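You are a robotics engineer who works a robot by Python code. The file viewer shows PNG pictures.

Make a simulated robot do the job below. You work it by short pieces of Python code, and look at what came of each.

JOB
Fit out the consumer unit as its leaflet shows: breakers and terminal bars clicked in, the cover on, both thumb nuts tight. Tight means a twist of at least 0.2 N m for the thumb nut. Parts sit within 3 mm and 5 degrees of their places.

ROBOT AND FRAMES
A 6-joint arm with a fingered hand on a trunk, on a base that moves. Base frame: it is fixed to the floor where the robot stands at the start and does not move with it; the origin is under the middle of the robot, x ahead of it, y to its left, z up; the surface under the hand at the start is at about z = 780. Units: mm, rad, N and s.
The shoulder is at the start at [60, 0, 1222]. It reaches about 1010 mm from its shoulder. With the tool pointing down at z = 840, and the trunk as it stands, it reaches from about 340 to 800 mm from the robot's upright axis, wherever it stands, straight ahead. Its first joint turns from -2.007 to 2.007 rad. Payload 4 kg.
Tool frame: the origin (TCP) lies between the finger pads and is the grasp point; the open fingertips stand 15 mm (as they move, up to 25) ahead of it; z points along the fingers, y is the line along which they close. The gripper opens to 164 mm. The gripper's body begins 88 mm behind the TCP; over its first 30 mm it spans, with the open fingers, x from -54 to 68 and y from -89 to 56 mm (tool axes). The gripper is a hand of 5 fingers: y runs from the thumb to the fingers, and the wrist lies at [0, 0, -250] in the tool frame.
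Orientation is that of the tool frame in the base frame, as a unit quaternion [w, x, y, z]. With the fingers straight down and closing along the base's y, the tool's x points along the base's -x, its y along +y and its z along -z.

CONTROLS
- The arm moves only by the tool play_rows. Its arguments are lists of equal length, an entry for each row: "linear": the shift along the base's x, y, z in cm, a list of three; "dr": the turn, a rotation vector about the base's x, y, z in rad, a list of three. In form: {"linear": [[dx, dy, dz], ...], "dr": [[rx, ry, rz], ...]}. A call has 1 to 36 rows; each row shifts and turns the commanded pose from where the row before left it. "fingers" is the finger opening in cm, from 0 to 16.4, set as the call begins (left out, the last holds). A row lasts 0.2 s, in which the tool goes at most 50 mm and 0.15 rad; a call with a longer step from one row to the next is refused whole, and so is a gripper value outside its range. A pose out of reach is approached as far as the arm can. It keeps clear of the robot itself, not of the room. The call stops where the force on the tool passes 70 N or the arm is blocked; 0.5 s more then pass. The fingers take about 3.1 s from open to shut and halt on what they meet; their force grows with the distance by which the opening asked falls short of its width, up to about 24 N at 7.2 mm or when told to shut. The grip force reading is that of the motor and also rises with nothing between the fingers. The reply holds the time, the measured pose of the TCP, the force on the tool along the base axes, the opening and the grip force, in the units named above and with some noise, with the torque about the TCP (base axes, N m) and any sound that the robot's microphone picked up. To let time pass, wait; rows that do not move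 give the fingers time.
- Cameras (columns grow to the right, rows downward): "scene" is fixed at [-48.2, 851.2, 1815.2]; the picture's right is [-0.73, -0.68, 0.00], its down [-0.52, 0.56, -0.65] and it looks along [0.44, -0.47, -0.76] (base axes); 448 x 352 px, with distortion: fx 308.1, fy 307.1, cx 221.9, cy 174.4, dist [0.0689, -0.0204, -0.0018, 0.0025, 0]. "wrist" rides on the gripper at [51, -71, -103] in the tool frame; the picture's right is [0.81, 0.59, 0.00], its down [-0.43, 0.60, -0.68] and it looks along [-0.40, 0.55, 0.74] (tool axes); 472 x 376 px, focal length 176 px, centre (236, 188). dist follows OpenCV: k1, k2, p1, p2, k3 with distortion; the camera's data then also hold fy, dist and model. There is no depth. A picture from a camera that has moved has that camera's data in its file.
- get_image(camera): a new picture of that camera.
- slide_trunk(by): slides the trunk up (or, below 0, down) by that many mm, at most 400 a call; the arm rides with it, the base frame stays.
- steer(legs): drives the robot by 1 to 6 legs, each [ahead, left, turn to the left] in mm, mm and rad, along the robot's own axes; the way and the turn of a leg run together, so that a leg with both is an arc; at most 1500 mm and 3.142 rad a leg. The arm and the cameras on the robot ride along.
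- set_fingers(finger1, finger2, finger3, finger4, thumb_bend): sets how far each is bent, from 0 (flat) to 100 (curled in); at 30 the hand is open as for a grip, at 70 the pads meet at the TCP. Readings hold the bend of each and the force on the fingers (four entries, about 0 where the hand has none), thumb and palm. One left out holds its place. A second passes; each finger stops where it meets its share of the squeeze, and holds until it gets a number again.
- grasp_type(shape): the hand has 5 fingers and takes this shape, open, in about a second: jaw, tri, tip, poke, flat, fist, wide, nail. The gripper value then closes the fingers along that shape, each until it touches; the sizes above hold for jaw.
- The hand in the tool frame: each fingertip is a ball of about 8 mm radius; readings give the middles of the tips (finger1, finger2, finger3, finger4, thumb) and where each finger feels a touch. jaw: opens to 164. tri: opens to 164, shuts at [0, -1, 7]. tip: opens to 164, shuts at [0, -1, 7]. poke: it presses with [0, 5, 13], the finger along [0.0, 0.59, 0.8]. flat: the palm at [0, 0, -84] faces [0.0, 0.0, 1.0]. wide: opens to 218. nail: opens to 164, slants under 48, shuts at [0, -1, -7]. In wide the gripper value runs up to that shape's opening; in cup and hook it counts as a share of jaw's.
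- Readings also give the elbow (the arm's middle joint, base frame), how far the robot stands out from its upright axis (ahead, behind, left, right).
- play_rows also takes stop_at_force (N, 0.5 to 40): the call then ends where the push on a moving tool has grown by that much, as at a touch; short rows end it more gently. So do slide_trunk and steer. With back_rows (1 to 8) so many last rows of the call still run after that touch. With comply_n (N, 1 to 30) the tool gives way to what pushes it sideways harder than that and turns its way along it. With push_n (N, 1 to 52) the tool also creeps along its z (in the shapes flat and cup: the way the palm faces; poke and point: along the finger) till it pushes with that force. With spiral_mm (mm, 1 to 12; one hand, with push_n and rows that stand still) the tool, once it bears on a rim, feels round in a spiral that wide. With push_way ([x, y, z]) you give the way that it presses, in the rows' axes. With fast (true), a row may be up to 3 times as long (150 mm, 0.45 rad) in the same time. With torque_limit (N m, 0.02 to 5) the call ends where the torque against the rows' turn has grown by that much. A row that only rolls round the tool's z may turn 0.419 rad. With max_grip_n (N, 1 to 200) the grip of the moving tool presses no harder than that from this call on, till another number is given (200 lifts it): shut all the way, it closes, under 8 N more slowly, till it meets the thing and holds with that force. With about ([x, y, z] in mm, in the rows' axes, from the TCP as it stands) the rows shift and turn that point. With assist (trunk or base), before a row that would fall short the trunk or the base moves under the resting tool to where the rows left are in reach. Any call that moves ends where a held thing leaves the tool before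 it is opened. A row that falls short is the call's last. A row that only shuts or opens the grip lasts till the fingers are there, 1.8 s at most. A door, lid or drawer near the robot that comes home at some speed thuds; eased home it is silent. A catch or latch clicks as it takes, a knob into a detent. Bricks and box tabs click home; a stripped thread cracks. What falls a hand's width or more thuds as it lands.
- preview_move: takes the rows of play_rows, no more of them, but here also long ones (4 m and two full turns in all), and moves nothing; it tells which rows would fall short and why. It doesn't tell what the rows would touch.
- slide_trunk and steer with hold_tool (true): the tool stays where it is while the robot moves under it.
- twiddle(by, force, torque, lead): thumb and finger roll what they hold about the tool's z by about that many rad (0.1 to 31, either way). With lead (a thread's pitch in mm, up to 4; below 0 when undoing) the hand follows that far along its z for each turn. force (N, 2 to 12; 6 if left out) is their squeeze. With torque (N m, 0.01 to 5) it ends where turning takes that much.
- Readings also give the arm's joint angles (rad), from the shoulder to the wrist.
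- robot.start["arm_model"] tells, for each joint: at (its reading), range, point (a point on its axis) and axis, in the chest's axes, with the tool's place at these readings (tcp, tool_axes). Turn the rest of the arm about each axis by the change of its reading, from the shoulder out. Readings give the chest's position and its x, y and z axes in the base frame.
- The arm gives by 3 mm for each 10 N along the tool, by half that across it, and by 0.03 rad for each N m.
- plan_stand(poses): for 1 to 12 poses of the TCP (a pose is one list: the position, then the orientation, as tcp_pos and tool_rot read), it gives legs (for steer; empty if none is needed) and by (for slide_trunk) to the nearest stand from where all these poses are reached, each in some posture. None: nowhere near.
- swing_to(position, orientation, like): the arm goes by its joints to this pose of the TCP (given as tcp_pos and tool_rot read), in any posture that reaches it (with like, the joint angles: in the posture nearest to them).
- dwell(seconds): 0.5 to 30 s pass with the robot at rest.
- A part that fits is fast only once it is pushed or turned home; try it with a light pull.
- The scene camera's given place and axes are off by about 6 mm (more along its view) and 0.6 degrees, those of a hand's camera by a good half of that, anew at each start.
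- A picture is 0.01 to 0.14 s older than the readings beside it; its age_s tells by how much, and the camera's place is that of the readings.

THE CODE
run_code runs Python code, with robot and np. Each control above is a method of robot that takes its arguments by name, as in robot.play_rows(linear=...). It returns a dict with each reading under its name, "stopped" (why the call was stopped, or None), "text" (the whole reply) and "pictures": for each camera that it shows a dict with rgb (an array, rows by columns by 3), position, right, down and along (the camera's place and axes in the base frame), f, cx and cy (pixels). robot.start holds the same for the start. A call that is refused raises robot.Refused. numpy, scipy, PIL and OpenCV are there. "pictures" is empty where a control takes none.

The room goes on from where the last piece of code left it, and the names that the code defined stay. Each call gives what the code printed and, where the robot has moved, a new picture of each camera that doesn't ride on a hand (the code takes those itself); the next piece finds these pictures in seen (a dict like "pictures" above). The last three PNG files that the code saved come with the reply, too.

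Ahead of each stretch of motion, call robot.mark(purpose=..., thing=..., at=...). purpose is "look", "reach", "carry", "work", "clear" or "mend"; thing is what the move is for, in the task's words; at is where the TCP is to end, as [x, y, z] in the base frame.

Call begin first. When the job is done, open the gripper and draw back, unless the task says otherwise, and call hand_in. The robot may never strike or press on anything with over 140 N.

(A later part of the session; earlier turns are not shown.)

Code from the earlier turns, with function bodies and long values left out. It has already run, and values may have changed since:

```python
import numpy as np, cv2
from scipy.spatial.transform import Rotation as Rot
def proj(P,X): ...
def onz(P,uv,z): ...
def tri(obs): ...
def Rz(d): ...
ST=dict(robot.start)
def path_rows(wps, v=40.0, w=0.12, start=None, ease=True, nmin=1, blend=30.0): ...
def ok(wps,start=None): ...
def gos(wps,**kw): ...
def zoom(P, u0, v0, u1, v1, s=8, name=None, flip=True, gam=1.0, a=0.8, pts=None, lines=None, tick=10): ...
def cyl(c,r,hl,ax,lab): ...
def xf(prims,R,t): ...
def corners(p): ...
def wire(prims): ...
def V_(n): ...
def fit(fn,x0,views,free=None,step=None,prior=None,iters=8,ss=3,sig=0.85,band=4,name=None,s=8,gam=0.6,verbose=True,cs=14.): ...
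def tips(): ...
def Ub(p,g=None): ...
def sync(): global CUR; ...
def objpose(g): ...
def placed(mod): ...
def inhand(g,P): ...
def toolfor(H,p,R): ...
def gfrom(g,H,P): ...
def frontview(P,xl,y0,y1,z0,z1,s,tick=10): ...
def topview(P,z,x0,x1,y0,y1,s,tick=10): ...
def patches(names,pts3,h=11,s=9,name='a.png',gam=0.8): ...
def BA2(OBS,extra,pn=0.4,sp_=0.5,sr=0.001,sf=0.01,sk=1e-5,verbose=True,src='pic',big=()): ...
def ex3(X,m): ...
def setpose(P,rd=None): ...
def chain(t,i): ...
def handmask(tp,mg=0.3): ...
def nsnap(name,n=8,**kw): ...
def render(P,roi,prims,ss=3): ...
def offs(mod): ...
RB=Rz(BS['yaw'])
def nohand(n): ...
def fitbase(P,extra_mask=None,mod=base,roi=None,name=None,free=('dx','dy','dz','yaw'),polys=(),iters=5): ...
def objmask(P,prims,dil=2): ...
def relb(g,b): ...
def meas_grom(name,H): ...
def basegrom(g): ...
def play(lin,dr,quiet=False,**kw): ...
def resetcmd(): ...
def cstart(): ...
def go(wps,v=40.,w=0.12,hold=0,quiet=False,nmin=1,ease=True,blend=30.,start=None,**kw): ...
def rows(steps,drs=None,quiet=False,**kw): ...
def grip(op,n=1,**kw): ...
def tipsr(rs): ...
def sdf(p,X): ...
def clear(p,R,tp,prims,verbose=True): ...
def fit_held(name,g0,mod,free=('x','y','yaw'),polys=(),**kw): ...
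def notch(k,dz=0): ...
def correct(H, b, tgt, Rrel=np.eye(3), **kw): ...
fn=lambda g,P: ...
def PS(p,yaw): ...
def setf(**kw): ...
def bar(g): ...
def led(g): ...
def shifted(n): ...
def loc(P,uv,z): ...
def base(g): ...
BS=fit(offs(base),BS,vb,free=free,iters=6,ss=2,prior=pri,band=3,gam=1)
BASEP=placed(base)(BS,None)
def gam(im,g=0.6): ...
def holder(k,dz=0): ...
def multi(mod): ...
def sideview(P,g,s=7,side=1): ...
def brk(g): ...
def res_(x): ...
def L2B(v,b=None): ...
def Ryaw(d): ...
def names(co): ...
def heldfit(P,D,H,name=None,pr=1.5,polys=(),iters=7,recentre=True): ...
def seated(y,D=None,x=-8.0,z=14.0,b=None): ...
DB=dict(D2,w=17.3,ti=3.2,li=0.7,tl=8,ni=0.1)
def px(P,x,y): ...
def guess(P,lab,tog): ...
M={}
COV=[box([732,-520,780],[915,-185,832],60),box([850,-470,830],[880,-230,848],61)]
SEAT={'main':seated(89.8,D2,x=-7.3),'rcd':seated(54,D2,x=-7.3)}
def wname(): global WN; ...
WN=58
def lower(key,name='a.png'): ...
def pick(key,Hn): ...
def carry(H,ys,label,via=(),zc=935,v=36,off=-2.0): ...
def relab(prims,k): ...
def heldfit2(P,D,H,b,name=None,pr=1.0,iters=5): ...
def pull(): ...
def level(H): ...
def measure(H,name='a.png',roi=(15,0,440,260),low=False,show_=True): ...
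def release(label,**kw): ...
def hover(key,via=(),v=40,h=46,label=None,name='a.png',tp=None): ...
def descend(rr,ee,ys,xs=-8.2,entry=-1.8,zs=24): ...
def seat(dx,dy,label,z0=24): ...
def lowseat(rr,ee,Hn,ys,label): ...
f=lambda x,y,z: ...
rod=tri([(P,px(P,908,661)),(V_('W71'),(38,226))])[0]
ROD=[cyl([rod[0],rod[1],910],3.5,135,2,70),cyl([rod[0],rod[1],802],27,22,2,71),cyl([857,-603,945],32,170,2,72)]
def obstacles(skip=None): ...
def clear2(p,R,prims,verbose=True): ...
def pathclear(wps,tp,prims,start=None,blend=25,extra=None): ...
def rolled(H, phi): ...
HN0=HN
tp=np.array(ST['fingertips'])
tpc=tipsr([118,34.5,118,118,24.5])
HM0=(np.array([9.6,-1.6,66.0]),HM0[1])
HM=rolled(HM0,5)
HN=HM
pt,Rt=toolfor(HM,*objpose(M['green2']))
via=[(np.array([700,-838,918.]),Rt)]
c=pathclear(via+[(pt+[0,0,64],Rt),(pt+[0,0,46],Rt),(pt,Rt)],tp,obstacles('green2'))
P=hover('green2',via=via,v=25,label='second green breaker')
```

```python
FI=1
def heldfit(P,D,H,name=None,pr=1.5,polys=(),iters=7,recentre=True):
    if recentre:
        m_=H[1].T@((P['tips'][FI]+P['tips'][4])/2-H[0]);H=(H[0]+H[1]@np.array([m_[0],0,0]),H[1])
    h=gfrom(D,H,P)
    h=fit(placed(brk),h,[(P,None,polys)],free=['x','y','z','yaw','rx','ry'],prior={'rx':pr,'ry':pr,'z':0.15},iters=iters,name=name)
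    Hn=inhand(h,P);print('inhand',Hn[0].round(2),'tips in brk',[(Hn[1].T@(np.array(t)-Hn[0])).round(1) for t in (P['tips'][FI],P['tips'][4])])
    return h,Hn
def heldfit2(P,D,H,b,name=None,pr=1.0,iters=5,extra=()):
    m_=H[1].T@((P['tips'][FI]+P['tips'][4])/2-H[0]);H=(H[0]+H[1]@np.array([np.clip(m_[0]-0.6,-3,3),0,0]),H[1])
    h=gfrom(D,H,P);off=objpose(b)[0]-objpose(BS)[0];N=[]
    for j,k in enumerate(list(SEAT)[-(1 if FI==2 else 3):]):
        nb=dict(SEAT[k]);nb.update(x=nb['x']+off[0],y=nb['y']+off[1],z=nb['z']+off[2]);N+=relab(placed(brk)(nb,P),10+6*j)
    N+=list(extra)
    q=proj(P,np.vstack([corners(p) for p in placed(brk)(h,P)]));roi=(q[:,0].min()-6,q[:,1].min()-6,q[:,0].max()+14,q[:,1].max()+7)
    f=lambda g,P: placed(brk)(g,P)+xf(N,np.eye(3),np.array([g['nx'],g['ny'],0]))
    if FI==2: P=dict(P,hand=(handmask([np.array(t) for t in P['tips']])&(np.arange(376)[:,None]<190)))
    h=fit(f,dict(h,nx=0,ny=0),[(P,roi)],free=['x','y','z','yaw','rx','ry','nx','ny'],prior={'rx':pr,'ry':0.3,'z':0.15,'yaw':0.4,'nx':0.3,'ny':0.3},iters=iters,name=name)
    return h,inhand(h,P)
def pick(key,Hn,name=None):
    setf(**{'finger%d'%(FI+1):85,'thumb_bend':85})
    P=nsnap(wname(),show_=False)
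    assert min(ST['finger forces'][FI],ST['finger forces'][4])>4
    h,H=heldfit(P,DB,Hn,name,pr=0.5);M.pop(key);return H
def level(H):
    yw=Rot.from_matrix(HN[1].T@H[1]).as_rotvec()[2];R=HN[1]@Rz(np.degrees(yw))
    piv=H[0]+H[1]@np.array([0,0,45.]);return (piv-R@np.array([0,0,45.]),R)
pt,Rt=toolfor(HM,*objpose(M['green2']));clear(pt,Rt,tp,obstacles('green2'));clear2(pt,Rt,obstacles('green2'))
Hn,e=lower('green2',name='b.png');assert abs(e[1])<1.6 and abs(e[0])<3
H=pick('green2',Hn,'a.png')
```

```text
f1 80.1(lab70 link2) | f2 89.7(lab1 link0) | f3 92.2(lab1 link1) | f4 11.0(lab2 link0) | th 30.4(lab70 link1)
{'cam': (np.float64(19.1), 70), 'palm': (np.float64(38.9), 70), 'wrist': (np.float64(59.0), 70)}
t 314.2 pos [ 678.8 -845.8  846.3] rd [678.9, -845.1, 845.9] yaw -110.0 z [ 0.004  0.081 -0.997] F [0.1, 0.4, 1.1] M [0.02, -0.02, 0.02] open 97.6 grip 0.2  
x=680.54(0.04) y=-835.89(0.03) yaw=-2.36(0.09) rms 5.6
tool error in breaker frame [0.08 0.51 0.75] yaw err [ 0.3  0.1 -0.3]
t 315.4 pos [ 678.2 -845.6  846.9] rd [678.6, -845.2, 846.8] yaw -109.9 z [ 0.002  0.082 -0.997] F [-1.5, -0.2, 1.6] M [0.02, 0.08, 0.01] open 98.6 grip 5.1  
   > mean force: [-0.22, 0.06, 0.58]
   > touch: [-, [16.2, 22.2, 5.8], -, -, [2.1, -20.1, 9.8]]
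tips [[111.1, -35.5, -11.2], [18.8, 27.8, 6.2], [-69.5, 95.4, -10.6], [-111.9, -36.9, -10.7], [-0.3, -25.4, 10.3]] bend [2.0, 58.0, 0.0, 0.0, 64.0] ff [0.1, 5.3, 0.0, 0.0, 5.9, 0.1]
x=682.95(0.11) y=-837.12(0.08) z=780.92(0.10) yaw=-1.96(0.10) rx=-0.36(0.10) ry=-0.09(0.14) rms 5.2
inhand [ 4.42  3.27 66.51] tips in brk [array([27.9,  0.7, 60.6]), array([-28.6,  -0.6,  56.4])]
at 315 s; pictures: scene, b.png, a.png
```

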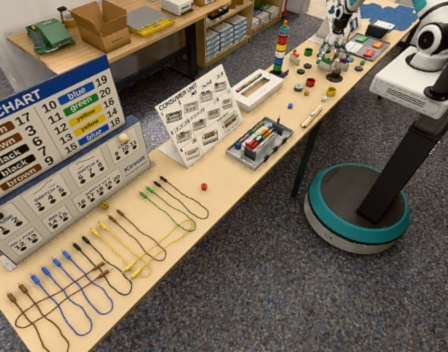

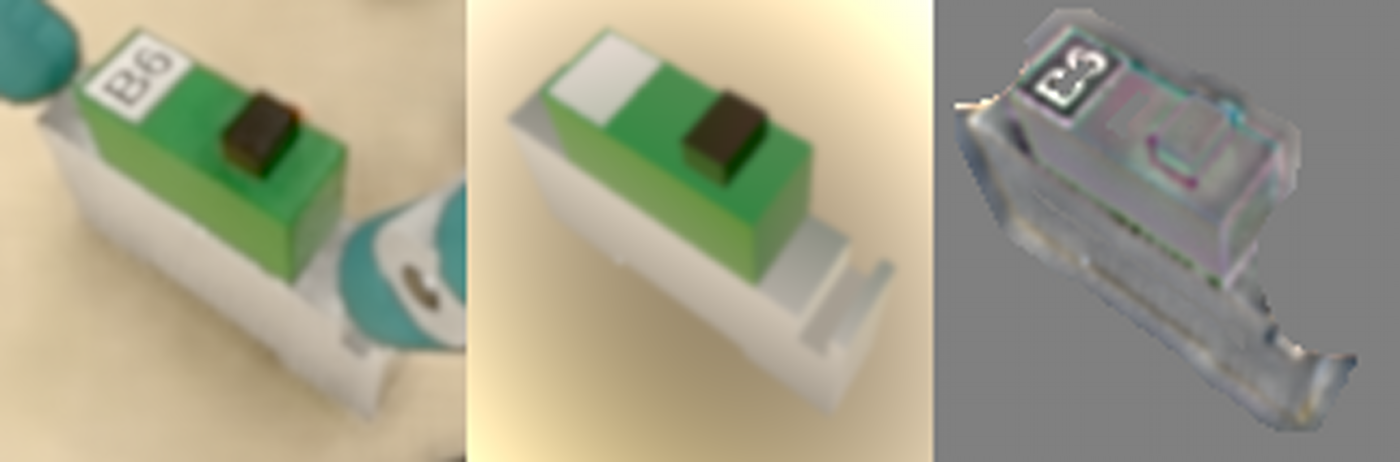

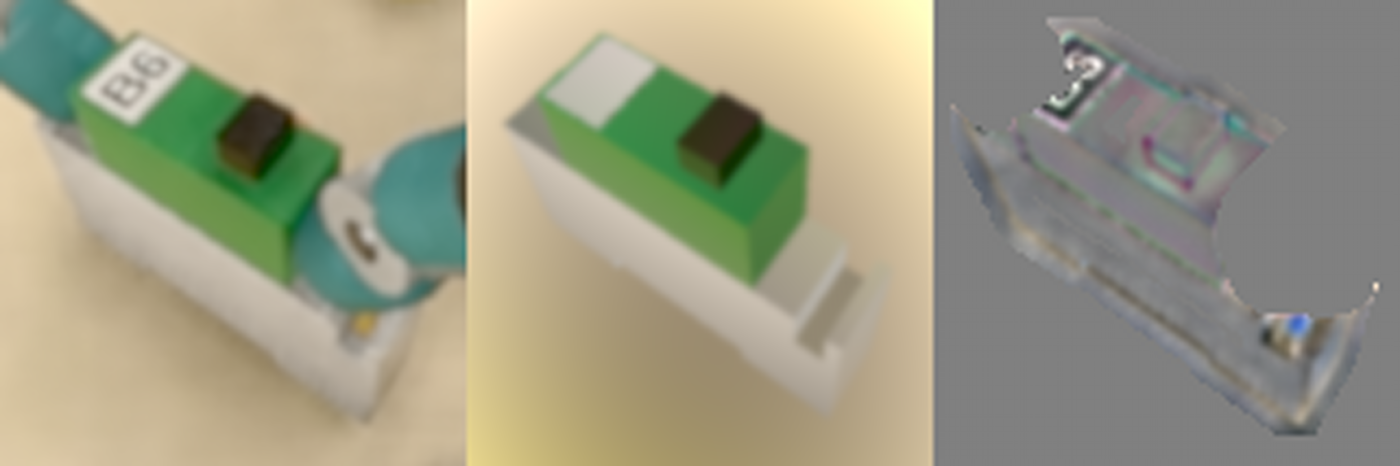

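```python
def carry(H,ys,label,via=(),zc=935,v=36,off=-2.0,hh=71,first=None,blend=25,w=0.13):
    pt,Rt=toolfor(H,Ub([-8.0,ys+off,14])+BOFF,RB);print('place',pt.round(1))
    tp=np.array(ST['fingertips']);clear(pt,Rt,tp,obstacles())
    pc,Rc_=sync()
    wps=[(np.array([pc[0],pc[1],first or zc]),Rc_)]+list(via)+[(np.array([pt[0],pt[1]-25,max(zc,950)]),Rt),(pt+[0,0,hh],Rt)]
    assert pathclear(wps,tp,ROD,blend=blend)>8
    robot.mark(purpose='carry',thing=label,at=pt.round().tolist())
    gos(wps,v=v,w=w,hold=1,blend=blend);tips()
    return measure(H)
BOFF=np.zeros(3)
pc,Rc_=sync()
P,h,Hn,b,rr,ee=carry(level(H),-63.6,'second green breaker',via=[(np.array([704,-800,935.]),Rc_),(np.array([700,-650,955.]),Rc_)],first=895,zc=958,v=40,off=-3,hh=80,blend=30)
```

```text
place [ 537.1 -133.7  860.2]
f1 6.6(lab3 link0) | f2 4.7(lab2 link0) | f3 38.1(lab14 link1) | f4 48.2(lab4 link0) | th 7.0(lab2 link0)
worst fingers at [ 701. -700.  948.] f1 111.3(lab72 link0) | f2 91.4(lab72 link1) | f3 136.4(lab70 link2) | f4 31.5(lab70 link0) | th 111.9(lab70 link2)
worst body at [ 679. -845.  862.] {'cam': (np.float64(19.0), 70), 'palm': (np.float64(38.8), 70), 'wrist': (np.float64(59.9), 70)}
t 321.0 pos [ 538.8 -132.2  940.9] rd [538.9, -131.7, 941.0] yaw -104.8 z [-0.002  0.087 -0.996] F [-0.1, -0.3, -0.3] M [-0.04, 0.03, 0.01] open 98.7 grip 4.6  
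   > touch: [-, [17.3, 22.7, 5.8], -, -, [2.1, -20.2, 9.3]]
tips [[111.1, -35.5, -11.2], [18.8, 27.8, 6.2], [-69.5, 95.4, -10.6], [-111.9, -36.9, -10.7], [-0.3, -25.4, 10.3]] bend [2.0, 58.0, 0.0, 0.0, 64.0] ff [0.0, 4.5, 0.1, 0.0, 4.6, 0.0]
x=543.38(0.11) y=-122.95(0.10) z=874.86(0.09) yaw=2.85(0.09) rx=-0.03(0.12) ry=-0.99(0.13) rms 7.0
inhand [ 4.57  3.69 66.57] tips in brk [array([28.2,  0.9, 60.3]), array([-28.3,  -0.7,  56.9])]
dx=0.21(0.03) dy=0.23(0.06) dz=0.79(0.05) yaw=3.39(0.02) rms 8.9
in base frame [ -5.57 -65.48  93.85] rx ry yaw [-0.03 -0.99 -0.54]
at 321 s; pictures: scene, w.png, a.png
```

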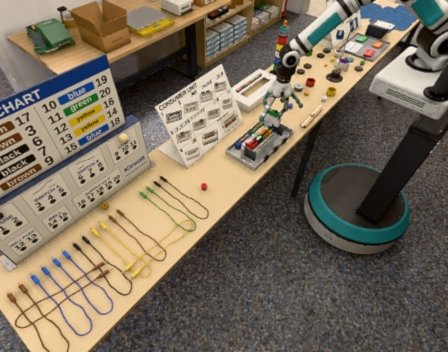

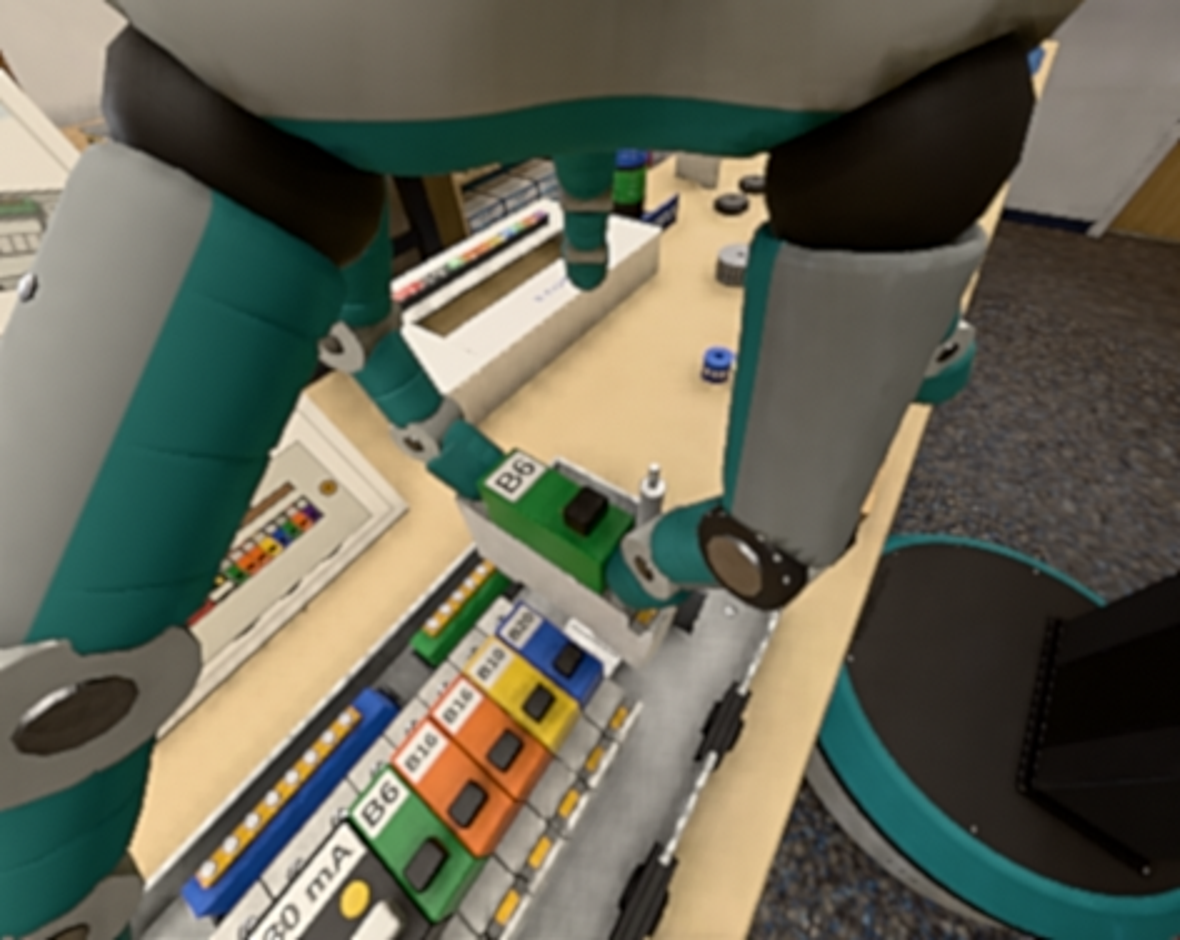

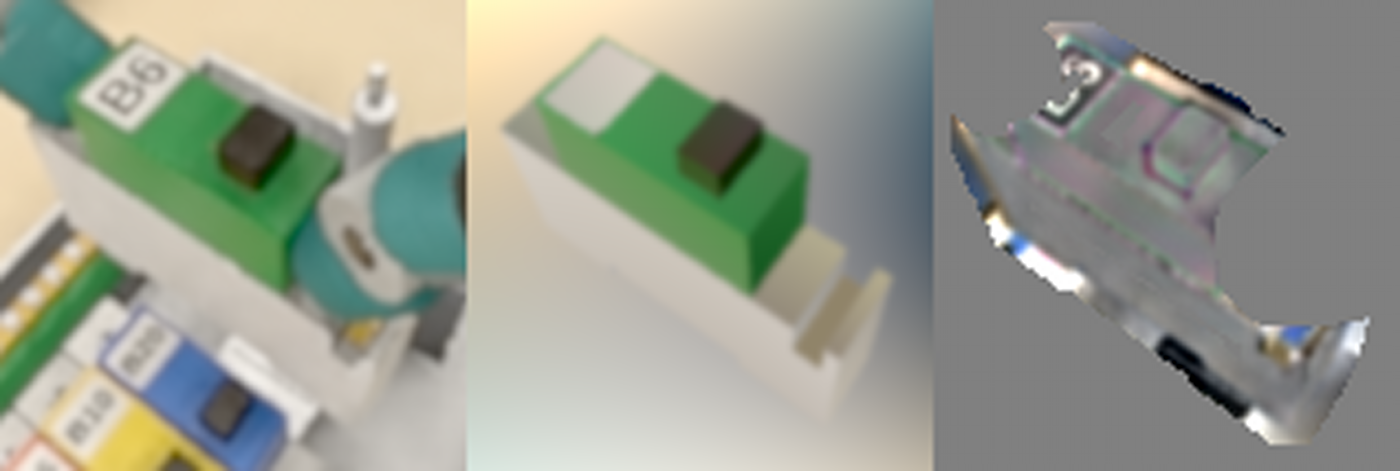

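```python
def rowfit(P,keys,mask=None,name=None,free=('dx','dy','dz')):
    N=[]
    for j,k in enumerate(keys): N+=relab(placed(brk)(SEAT[k],P),6*j)
    f=lambda g,P: xf(N,np.eye(3),np.array([g['dx'],g['dy'],g['dz']]))
    Q=dict(P)
    if mask is not None: Q['hand']=P['hand']|mask
    g=fit(f,dict(dx=0,dy=0,dz=0),[(Q,None)],free=list(free),prior={'dz':0.5},iters=6,name=name,ss=2)
    d=RB.T@np.array([g['dx'],g['dy'],g['dz']]);print('row offset local',d.round(2));return d
d=rowfit(P,['orange1','orange2','yellow','blue'],objmask(P,placed(brk)(h,P),2),'a.png')
relb(h,BS)
```

```text
dx=-0.10(0.02) dy=0.51(0.02) dz=0.36(0.07) rms 8.8
row offset local [-0.07  0.52  0.36]
in base frame [ -5.46 -65.25  94.64] rx ry yaw [-0.03 -0.99 -0.63]
at 321 s; pictures: a.png
```

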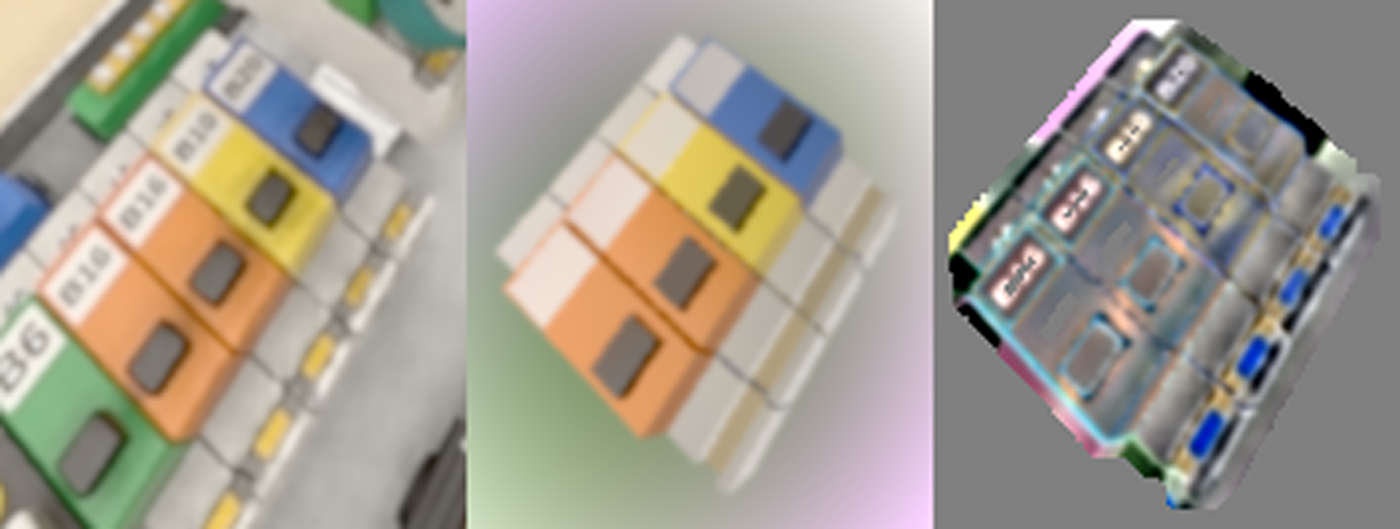

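```python
rr,ee=relb(h,BS);rr=rr-d
r=descend(rr,ee,-63.7,xs=-7.4);assert not r['stopped']
H0=Hn;P=nsnap(wname());b=dict(BS)
d=rowfit(P,['orange2','yellow','blue'],objmask(P,placed(brk)(gfrom(DB,H0,P),P),1))
print('as before',relb(gfrom(DB,H0,P),BS)[0]-d)
h,Hn=heldfit2(P,DB,H0,BS,'a.png');rr,ee=relb(h,BS);print(rr-d)
```

```text
in base frame [ -5.46 -65.25  94.64] rx ry yaw [-0.03 -0.99 -0.63]
t 324.6 pos [ 536.  -131.   869.9] rd [536.3, -130.6, 869.0] yaw -104.2 z [-0.004  0.086 -0.996] F [0.1, 0.1, -1.4] M [-0.02, -0.02, 0.01] open 98.7 grip 4.6  
   > touch: [-, [17.1, 21.7, 6.0], -, -, [2.0, -20.2, 10.7]]
dx=-0.11(0.03) dy=-0.18(0.02) dz=1.04(0.05) rms 8.4
row offset local [-0.12 -0.18  1.04]
in base frame [ -8.32 -63.95  23.63] rx ry yaw [-0.07 -0.94 -0.06]
as before [ -8.20049376 -63.77152835  22.597081  ]
x=540.10(0.11) y=-122.41(0.14) z=803.77(0.09) yaw=3.06(0.15) rx=-0.37(0.15) ry=-0.57(0.12) nx=0.31(0.02) ny=-0.41(0.02) rms 7.4
in base frame [ -8.7  -64.51  23.55] rx ry yaw [-0.37 -0.57 -0.42]
[ -8.57856375 -64.33763761  22.51670206]
at 325 s; pictures: scene, w.png, a.png
```

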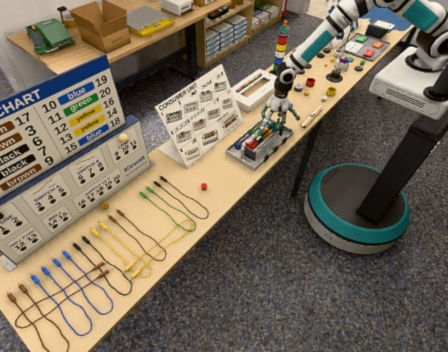

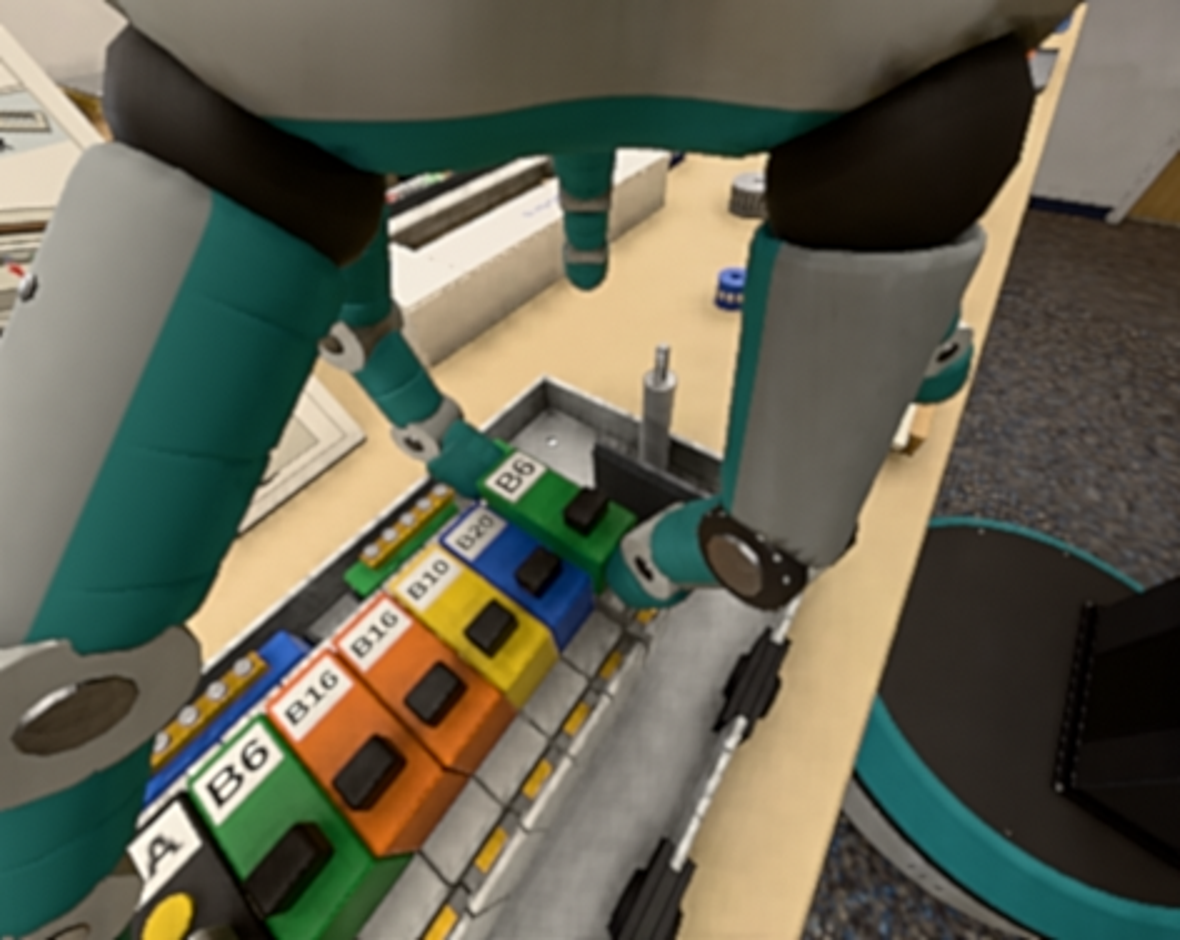

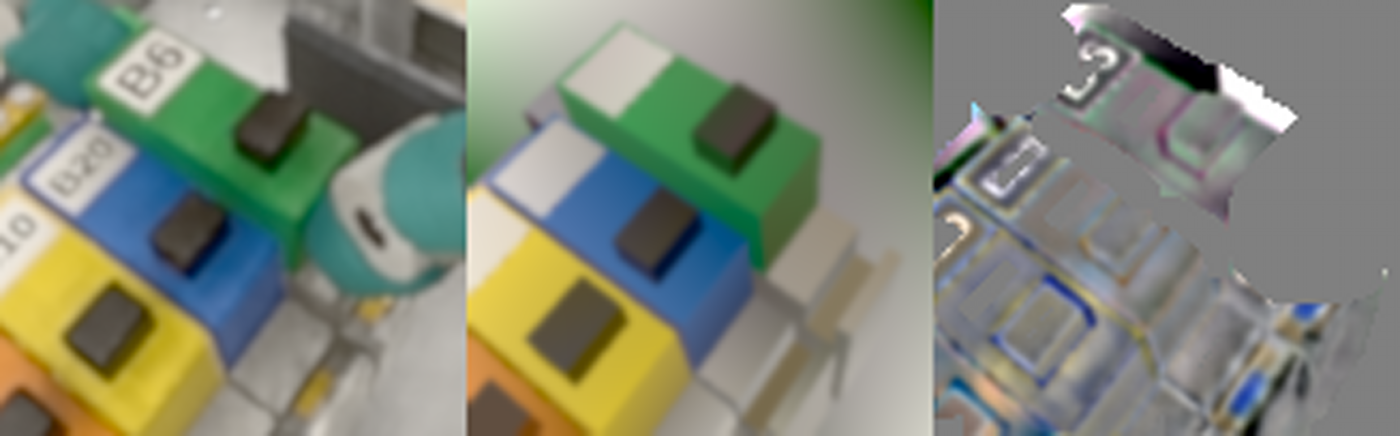

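```python
sn=seat(1.0,0.2,'second green breaker',23);print(sn);tips()
tpo=tipsr([118,118,41,118,37])
pt,Rt=toolfor(HN0,*objpose(M['orange3']));print(pt);clear(pt,Rt,tpo,obstacles('orange3'));clear2(pt,Rt,obstacles('orange3'))
pt,Rt=toolfor(HM0,*objpose(M['orange3']));print(pt);clear(pt,Rt,tp,obstacles('orange3'));clear2(pt,Rt,obstacles('orange3'))
```

```text
t 326.2 pos [ 536.8 -131.8  860.4] rd [537.1, -131.4, 860.3] yaw -104.4 z [-0.003  0.088 -0.996] F [-1.4, -1.1, 3.1] M [0.03, 0.09, 0.01] open 98.6 grip 5.5  
   > touch: [-, [16.8, 22.5, 6.5], -, -, [2.5, -20.1, 10.0]]
False
tips [[111.1, -35.5, -11.2], [17.7, 27.9, 6.0], [-69.5, 95.4, -10.6], [-111.9, -36.9, -10.7], [-0.3, -25.4, 10.3]] bend [2.0, 58.0, 0.0, 0.0, 64.0] ff [0.0, 4.9, 0.0, 0.1, 6.3, 0.0]
[ 855.50214095 -783.69130408  843.7       ]
f1 183.9(lab72 link2) | f2 117.8(lab1 link0) | f3 111.4(lab72 link1) | f4 38.2(lab72 link0) | th 143.3(lab72 link2)
{'cam': (np.float64(186.9), 72), 'palm': (np.float64(82.7), 72), 'wrist': (np.float64(86.7), 72)}
[ 861.84677683 -765.13358245  846.4       ]
f1 164.8(lab72 link2) | f2 124.0(lab72 link2) | f3 17.5(lab72 link0) | f4 93.8(lab72 link1) | th 147.7(lab72 link0)
{'cam': (np.float64(189.3), 72), 'palm': (np.float64(64.2), 72), 'wrist': (np.float64(68.2), 72)}
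at 326 s; pictures: scene
```

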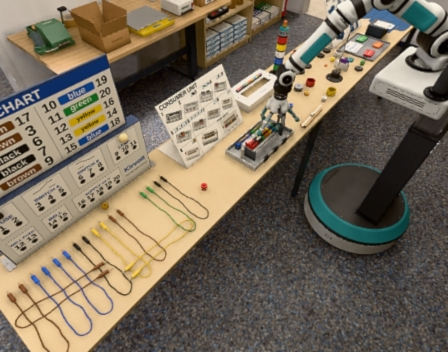

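```python
r=rows([[0,0,0]]*4,push_n=8,push_way=[0,0,-1]);print('snap' in r['text'])
```

```text
t 327.2 pos [ 537.4 -131.1  857.9] rd [538.0, -130.8, 857.1] yaw -104.4 z [-0.003  0.09  -0.996] F [0.1, -1.1, 6.3] M [0.06, 0.06, -0.02] open 98.8 grip 6.7  
   > mean force: [-0.2, -1.26, 4.55]
   > touch: [-, [15.8, 22.9, 5.8], -, -, [2.7, -18.5, 10.1]]
   > heard: snap
True
at 327 s; pictures: scene
```

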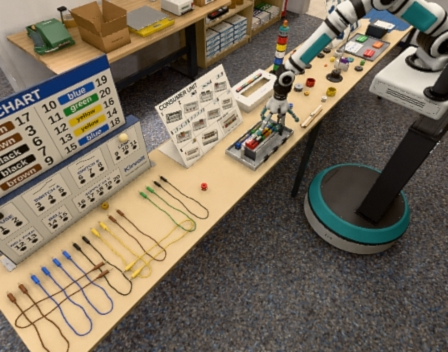

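```python
r=rows([[0,0,1.6]]*5+[[0,0,0]]*3);print('pull',ST['mean force']);assert ST['mean force'][2]<-3.5
print([ (j['range']) for j in robot.start['arm_model']['joints']] if 'joints' in robot.start['arm_model'] else robot.start['arm_model'])
SM_=[cyl([857,-603,945],27,170,2,72),cyl([857,-603,782],48,2,2,73)]
zoom(V_('W87'),310,40,430,170,s=7,name='a.png',lines=wire(SM_)+[[[857+27*np.cos(t),-603+27*np.sin(t),z] for t in np.linspace(0,6.3,30)] for z in(810,850,890)])
zoom(V_('W77'),0,140,100,270,s=7,name='b.png',lines=wire(SM_)+[[[857+27*np.cos(t),-603+27*np.sin(t),z] for t in np.linspace(0,6.3,30)] for z in(810,850,890)])
zoom(V_('W59'),0,200,110,376,s=5,name='c.png',lines=wire(SM_)+[[[857+27*np.cos(t),-603+27*np.sin(t),z] for t in np.linspace(0,6.3,30)] for z in(810,850,890,930,970)])
```

```text
t 328.8 pos [ 537.  -131.1  862. ] rd [537.1, -130.6, 861.9] yaw -104.3 z [-0.004  0.083 -0.997] F [1.0, -0.1, -5.3] M [-0.03, 0.08, 0.01] open 98.8 grip 4.6  
   > mean force: [1.3, -0.09, -5.82]
   > touch: [-, [17.0, 23.7, 5.9], -, -, [1.3, -19.2, 9.9]]
pull [1.3, -0.09, -5.82]
{'at': [0.39095, 0.19757, 0.0, 1.97851, -0.00017, 0.96552, -1.96175], 'range': [[-1.95477, 1.95477], [-0.31416, 2.70526], [0.0, 0.0], [0.03491, 2.56563], [-2.86234, 2.86234], [-1.41372, 1.41372], [-3.00197, 3.00197]], 'point': [[58.8, -0.3, -99.6], [58.7, -0.4, 0.4], [77.8, -8.3, 104.2], [157.7, -41.4, 338.7], [276.6, -90.4, 297.3], [485.8, -176.5, 141.1], [485.9, -176.5, 71.1]], 'axis': [[0.001, 0.0003, -1.0], [0.3811, 0.9245, 0.0007], [0.0, 0.0, 0.0], [0.3811, 0.9245, 0.0007], [0.7609, -0.3132, -0.5683], [0.381, 0.9246, 0.0005], [0.0011, 0.0001, -1.0]], 'slides': [False, False, False, False, False, False, False], 'tcp': [486.0, -176.4, -108.9], 'tool_axes': [[-1.0, -0.0001, -0.0011], [-0.0001, 1.0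, 0.0001], [0.0011, 0.0001, -1.0]]}
at 329 s; pictures: scene, a.png, b.png, c.png
```

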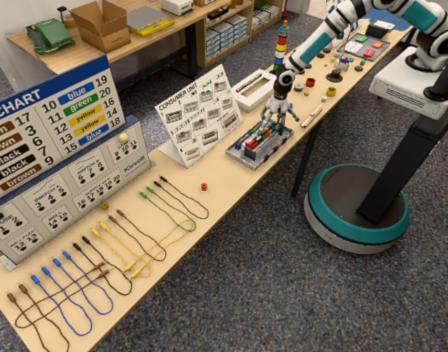

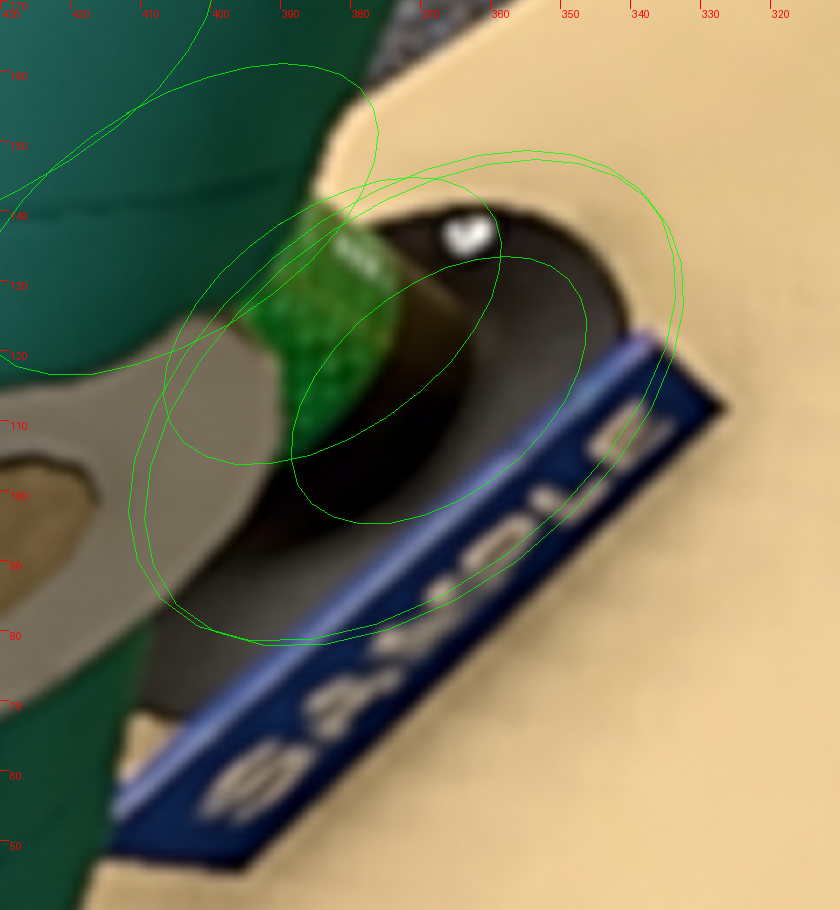

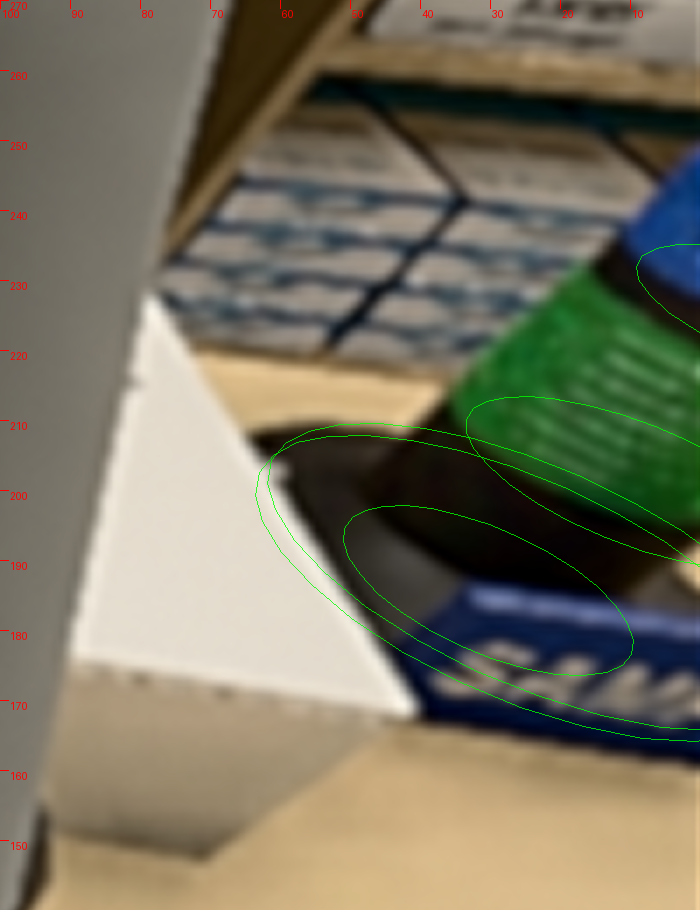

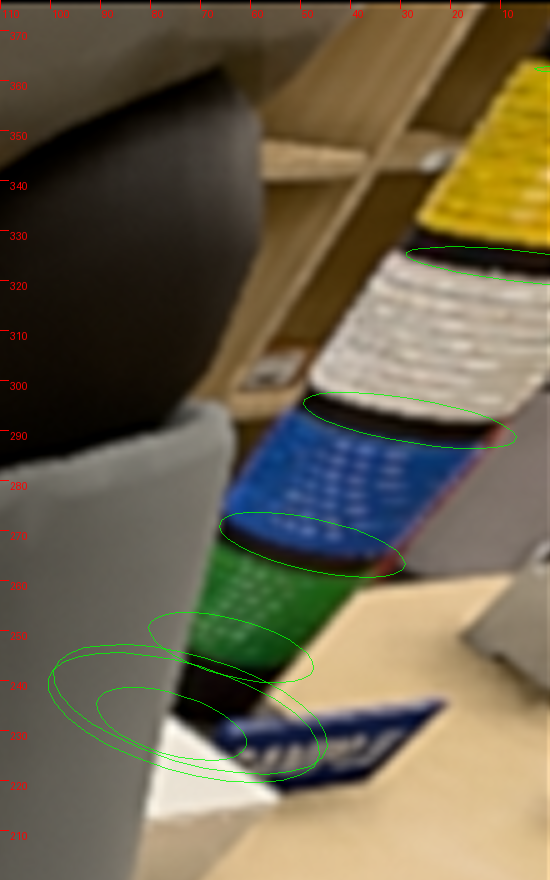

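```python
SEAT['green2']=seated(-63.6,DB,x=-7.2)
pt,Rt=toolfor(HM,*objpose(M['orange3']));pc,Rc_=sync()
via=[(pc+[0,0,62],Rc_),(np.array([680,-430,935.]),Ryaw(-35)),(np.array([725,-680,935.]),Ryaw(25)),(np.array([775,-785,925.]),Ryaw(48))]
tpo=tipsr([118,41,118,118,37])
wps=via+[(pt+[0,0,64],Rt),(pt+[0,0,46],Rt),(pt,Rt)]
c=pathclear(wps,tpo,ROD+COV,blend=22);print(ok(wps));assert c>12
robot.mark(purpose='clear',thing='second green breaker',at=(pc+[0,0,60]).round().tolist())
setf(finger2=54,thumb_bend=56)
P=hover('orange3',via=via,v=45,label='third orange breaker');print(ST['joint angles'])
```

```text
worst fingers at [ 710. -594.  935.] f1 148.6(lab70 link0) | f2 108.3(lab60 link0) | f3 87.9(lab72 link2) | f4 -2.2(lab72 link0) | th 105.0(lab72 link2)
worst body at [ 715. -625.  935.] {'cam': (np.float64(97.0), 70), 'palm': (np.float64(45.6), 72), 'wrist': (np.float64(63.4), 72)}
True
Traceback (most recent call last):
  File "code154", line 6, in <module>
    c=pathclear(wps,tpo,ROD+COV,blend=22);print(ok(wps));assert c>12
                                                                ^^^^
AssertionError
at 329 s; pictures: scene
```

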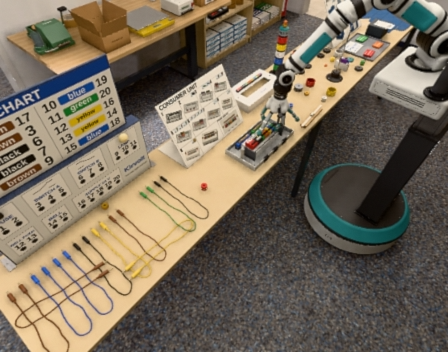

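```python
ROD[2]=cyl([857,-597,945],30,170,2,72)
def mk_(x): return [(pc+[0,0,62],Rc_),(np.array([x[0],-450,935.]),Ryaw(x[1])),(np.array([x[2],x[3],935.]),Ryaw(x[4])),(np.array([x[5],x[6],925.]),Ryaw(x[7]))]
def score(x,prims=ROD[::2]):
    wps=mk_(x)+[(pt+[0,0,64],Rt)];p,R=cstart();lin,dr=path_rows(wps,v=14,w=0.08,blend=22,ease=False);c=[]
    for l,d in zip(lin,dr):
        p=p+np.array(l)*10;R=Rot.from_rotvec(d).as_matrix()@R
        if p[1]<-430: c.append(min(clear(p,R,tpo,prims,False),clear2(p,R,prims,False)))
    return min(c)
best=None
for x in ([620,-30,680,-660,35,770,-775,52],[620,-20,690,-670,45,780,-785,53],[630,-10,690,-660,53,770,-780,53],[630,-40,690,-680,20,780,-790,45],[640,-30,700,-690,40,790,-790,53]):
    print(x,score(x))
```

```text
[620, -30, 680, -660, 35, 770, -775, 52] 23.0
[620, -20, 690, -670, 45, 780, -785, 53] 21.7
[630, -10, 690, -660, 53, 770, -780, 53] 17.4
[630, -40, 690, -680, 20, 780, -790, 45] 23.0
[640, -30, 700, -690, 40, 790, -790, 53] 21.0
at 329 s; pictures: none, as the robot has not moved
```

```python
via=mk_([620,-30,680,-660,35,770,-775,52])
wps=via+[(pt+[0,0,64],Rt),(pt+[0,0,46],Rt),(pt,Rt)]
c=pathclear(wps,tpo,ROD+COV,blend=22);assert ok(wps) and c>12
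robot.mark(purpose='clear',thing='second green breaker',at=(pc+[0,0,60]).round().tolist())
setf(finger2=54,thumb_bend=56)
P=hover('orange3',via=via,v=42,label='third orange breaker');print(ST['joint angles'])
```

```text
worst fingers at [ 862. -764.  901.] f1 163.5(lab72 link2) | f2 122.3(lab72 link2) | f3 23.5(lab72 link0) | f4 97.2(lab72 link2) | th 151.5(lab72 link2)
worst body at [ 862. -764.  862.] {'cam': (np.float64(187.3), 72), 'palm': (np.float64(62.5), 72), 'wrist': (np.float64(55.2), 72)}
t 329.9 pos [ 536.9 -130.8  863.6] rd [535.9, -130.5, 862.9] yaw -104.3 z [-0.002  0.085 -0.996] F [-0.8, 0.4, -0.1] M [-0.01, 0.01, 0.0] open 97.9 grip 0.0  
   > mean force: [0.4, -0.11, -1.29]
tips [[111.1, -35.5, -11.2], [23.9, 32.8, 7.0], [-69.5, 95.4, -10.6], [-111.9, -36.9, -10.7], [-0.5, -36.9, 6.5]] bend [2.0, 54.0, 0.0, 0.0, 56.0] ff [0.0, 0.0, 0.0, 0.0, 0.1, 0.0]
grasp [ 862.1 -764.3  845.5]
f1 163.5(lab72 link2) | f2 122.3(lab72 link2) | f3 23.4(lab72 link0) | f4 97.2(lab72 link2) | th 151.5(lab72 link2)
t 336.8 pos [ 862.5 -763.8  890.3] rd [862.7, -763.8, 890.3] yaw 53.5 z [-0.024 -0.083 -0.996] F [0.6, 0.1, -0.5] M [-0.02, -0.05, -0.03] open 97.9 grip 0.1  
x=856.98(0.04) y=-772.34(0.05) yaw=161.58(0.13) rms 6.4
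[0.19, 1.201, 0.0, 0.901, -0.098, 1.049, -2.649]
at 337 s; pictures: scene, a.png, w.png
```

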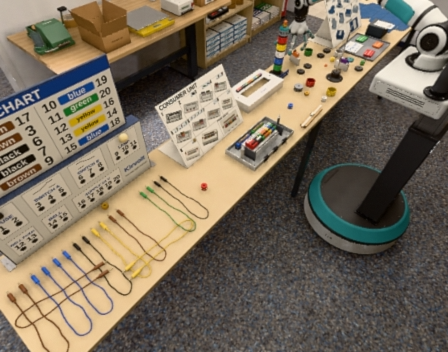

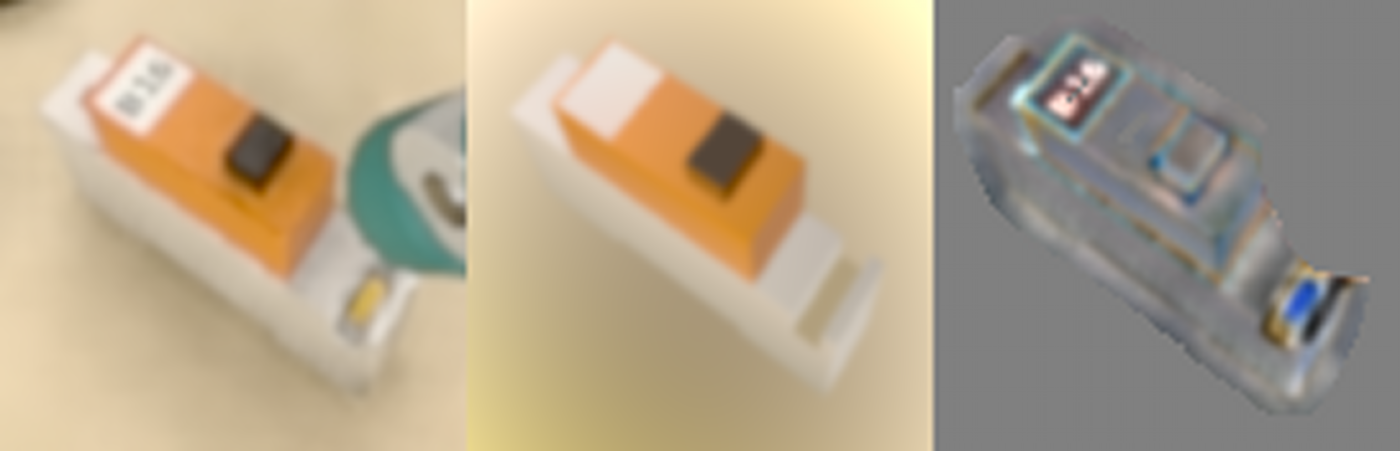

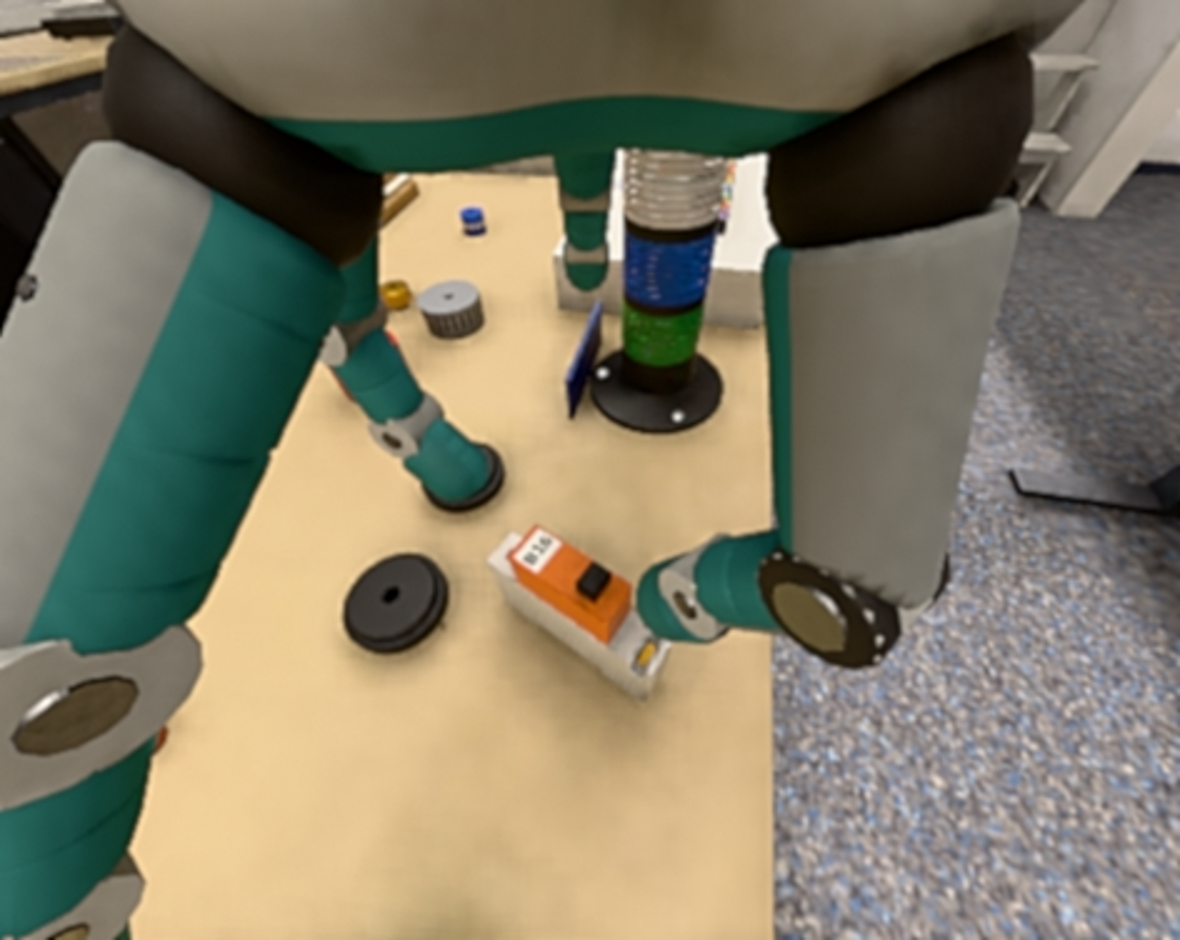

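```python
Hn,e=lower('orange3',name=None);assert abs(e[1])<1.6 and abs(e[0])<3
H=pick('orange3',Hn,'b.png')
pc,Rc_=sync();Rr=lambda y: Rz(y-53.5)@Rc_
via=[(np.array([770,-775,930.]),Rr(52)),(np.array([680,-660,945.]),Rr(35)),(np.array([620,-450,955.]),Rr(-30))]
def measure(H,name='a.png',show_=True,low=False):
    P=nsnap(wname(),show_=show_)
    if low: h=gfrom(DB,H,P)
    else: h,Hn=heldfit(P,DB,H,name,pr=1.5)
    d=rowfit(P,list(SEAT)[-3:],objmask(P,placed(brk)(h,P),2),free=('dx','dy'))
    if low: print('as before',relb(h,BS)[0]-d);h,Hn=heldfit2(P,DB,H,BS,name)
    r,e=relb(h,BS);print('rel row',(r-d).round(2))
    return P,h,Hn,d,r-d,e
P,h,Hn,d,rr,ee=carry(level(H),-81.6,'third orange breaker',via=via,first=895,zc=958,v=40,off=-2,hh=74,blend=25)
```

```text
t 338.4 pos [ 861.2 -763.5  845.7] rd [861.5, -764.7, 846.0] yaw 53.4 z [-0.028 -0.082 -0.996] F [0.3, 0.2, -0.2] M [0.0, -0.01, -0.02] open 97.9 grip 0.0  
x=856.48(0.03) y=-772.90(0.03) yaw=161.30(0.09) rms 5.7
tool error in breaker frame [-0.05  0.07  0.13] yaw err [ 0.   0.  -0.1]
t 339.7 pos [ 861.3 -763.8  846.6] rd [861.6, -763.7, 846.6] yaw 53.6 z [-0.024 -0.084 -0.996] F [0.4, -1.0, 2.8] M [-0.03, -0.13, 0.01] open 99.2 grip 6.6  
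   > mean force: [0.06, -0.12, 0.49]
   > touch: [-, [16.9, 23.9, 6.0], -, -, [2.0, -19.0, 9.6]]
tips [[112.7, -36.6, -11.3], [18.4, 28.4, 6.5], [-69.5, 95.4, -10.6], [-111.9, -36.9, -10.7], [0.2, -24.3, 10.3]] bend [2.0, 58.0, 0.0, 0.0, 65.0] ff [0.0, 6.3, 0.0, 0.0, 7.0, 0.0]
x=853.99(0.10) y=-770.68(0.10) z=781.31(0.10) yaw=161.08(0.12) rx=-0.17(0.11) ry=-0.37(0.13) rms 5.6
inhand [ 4.57  3.81 65.82] tips in brk [array([28.3,  0.4, 59.3]), array([-27.5,  -0.7,  56. ])]
place [ 538.  -150.7  859.5]
f1 6.0(lab3 link0) | f2 4.2(lab2 link0) | f3 43.7(lab14 link1) | f4 53.7(lab4 link0) | th 5.7(lab2 link0)
worst fingers at [ 861. -763.  848.] f1 162.4(lab72 link2) | f2 121.6(lab72 link2) | f3 23.3(lab72 link0) | f4 95.3(lab72 link2) | th 145.1(lab72 link0)
worst body at [ 861. -763.  848.] {'cam': (np.float64(185.9), 72), 'palm': (np.float64(61.3), 72), 'wrist': (np.float64(54.0), 72)}
t 346.0 pos [ 538.4 -150.5  933.6] rd [538.5, -150.0, 933.6] yaw -104.2 z [-0.006  0.081 -0.997] F [0.0, 0.0, -1.1] M [-0.04, -0.01, -0.03] open 99.3 grip 6.3  
   > touch: [-, [17.2, 22.3, 5.1], -, -, [1.1, -18.9, 10.6]]
tips [[112.7, -36.6, -11.3], [18.1, 28.3, 6.4], [-69.5, 95.4, -10.6], [-111.9, -36.9, -10.7], [-0.1, -25.4, 10.0]] bend [2.0, 58.0, 0.0, 0.0, 65.0] ff [0.0, 6.4, 0.0, 0.1, 6.3, 0.0]
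x=541.53(0.09) y=-142.72(0.08) z=868.41(0.09) yaw=2.85(0.11) rx=-1.93(0.09) ry=-0.36(0.12) rms 7.3
inhand [ 3.3   2.79 65.63] tips in brk [array([29.2, -0.2, 59.4]), array([-27.5,  -1.4,  56.1])]
dx=0.90(0.02) dy=-0.29(0.03) rms 9.2
row offset local [ 0.88 -0.34  0.  ]
in base frame [ -8.5  -84.87  88.19] rx ry yaw [-1.93 -0.36 -0.63]
rel row [ -9.38 -84.53  88.19]
at 346 s; pictures: scene, b.png, w.png, a.png
```

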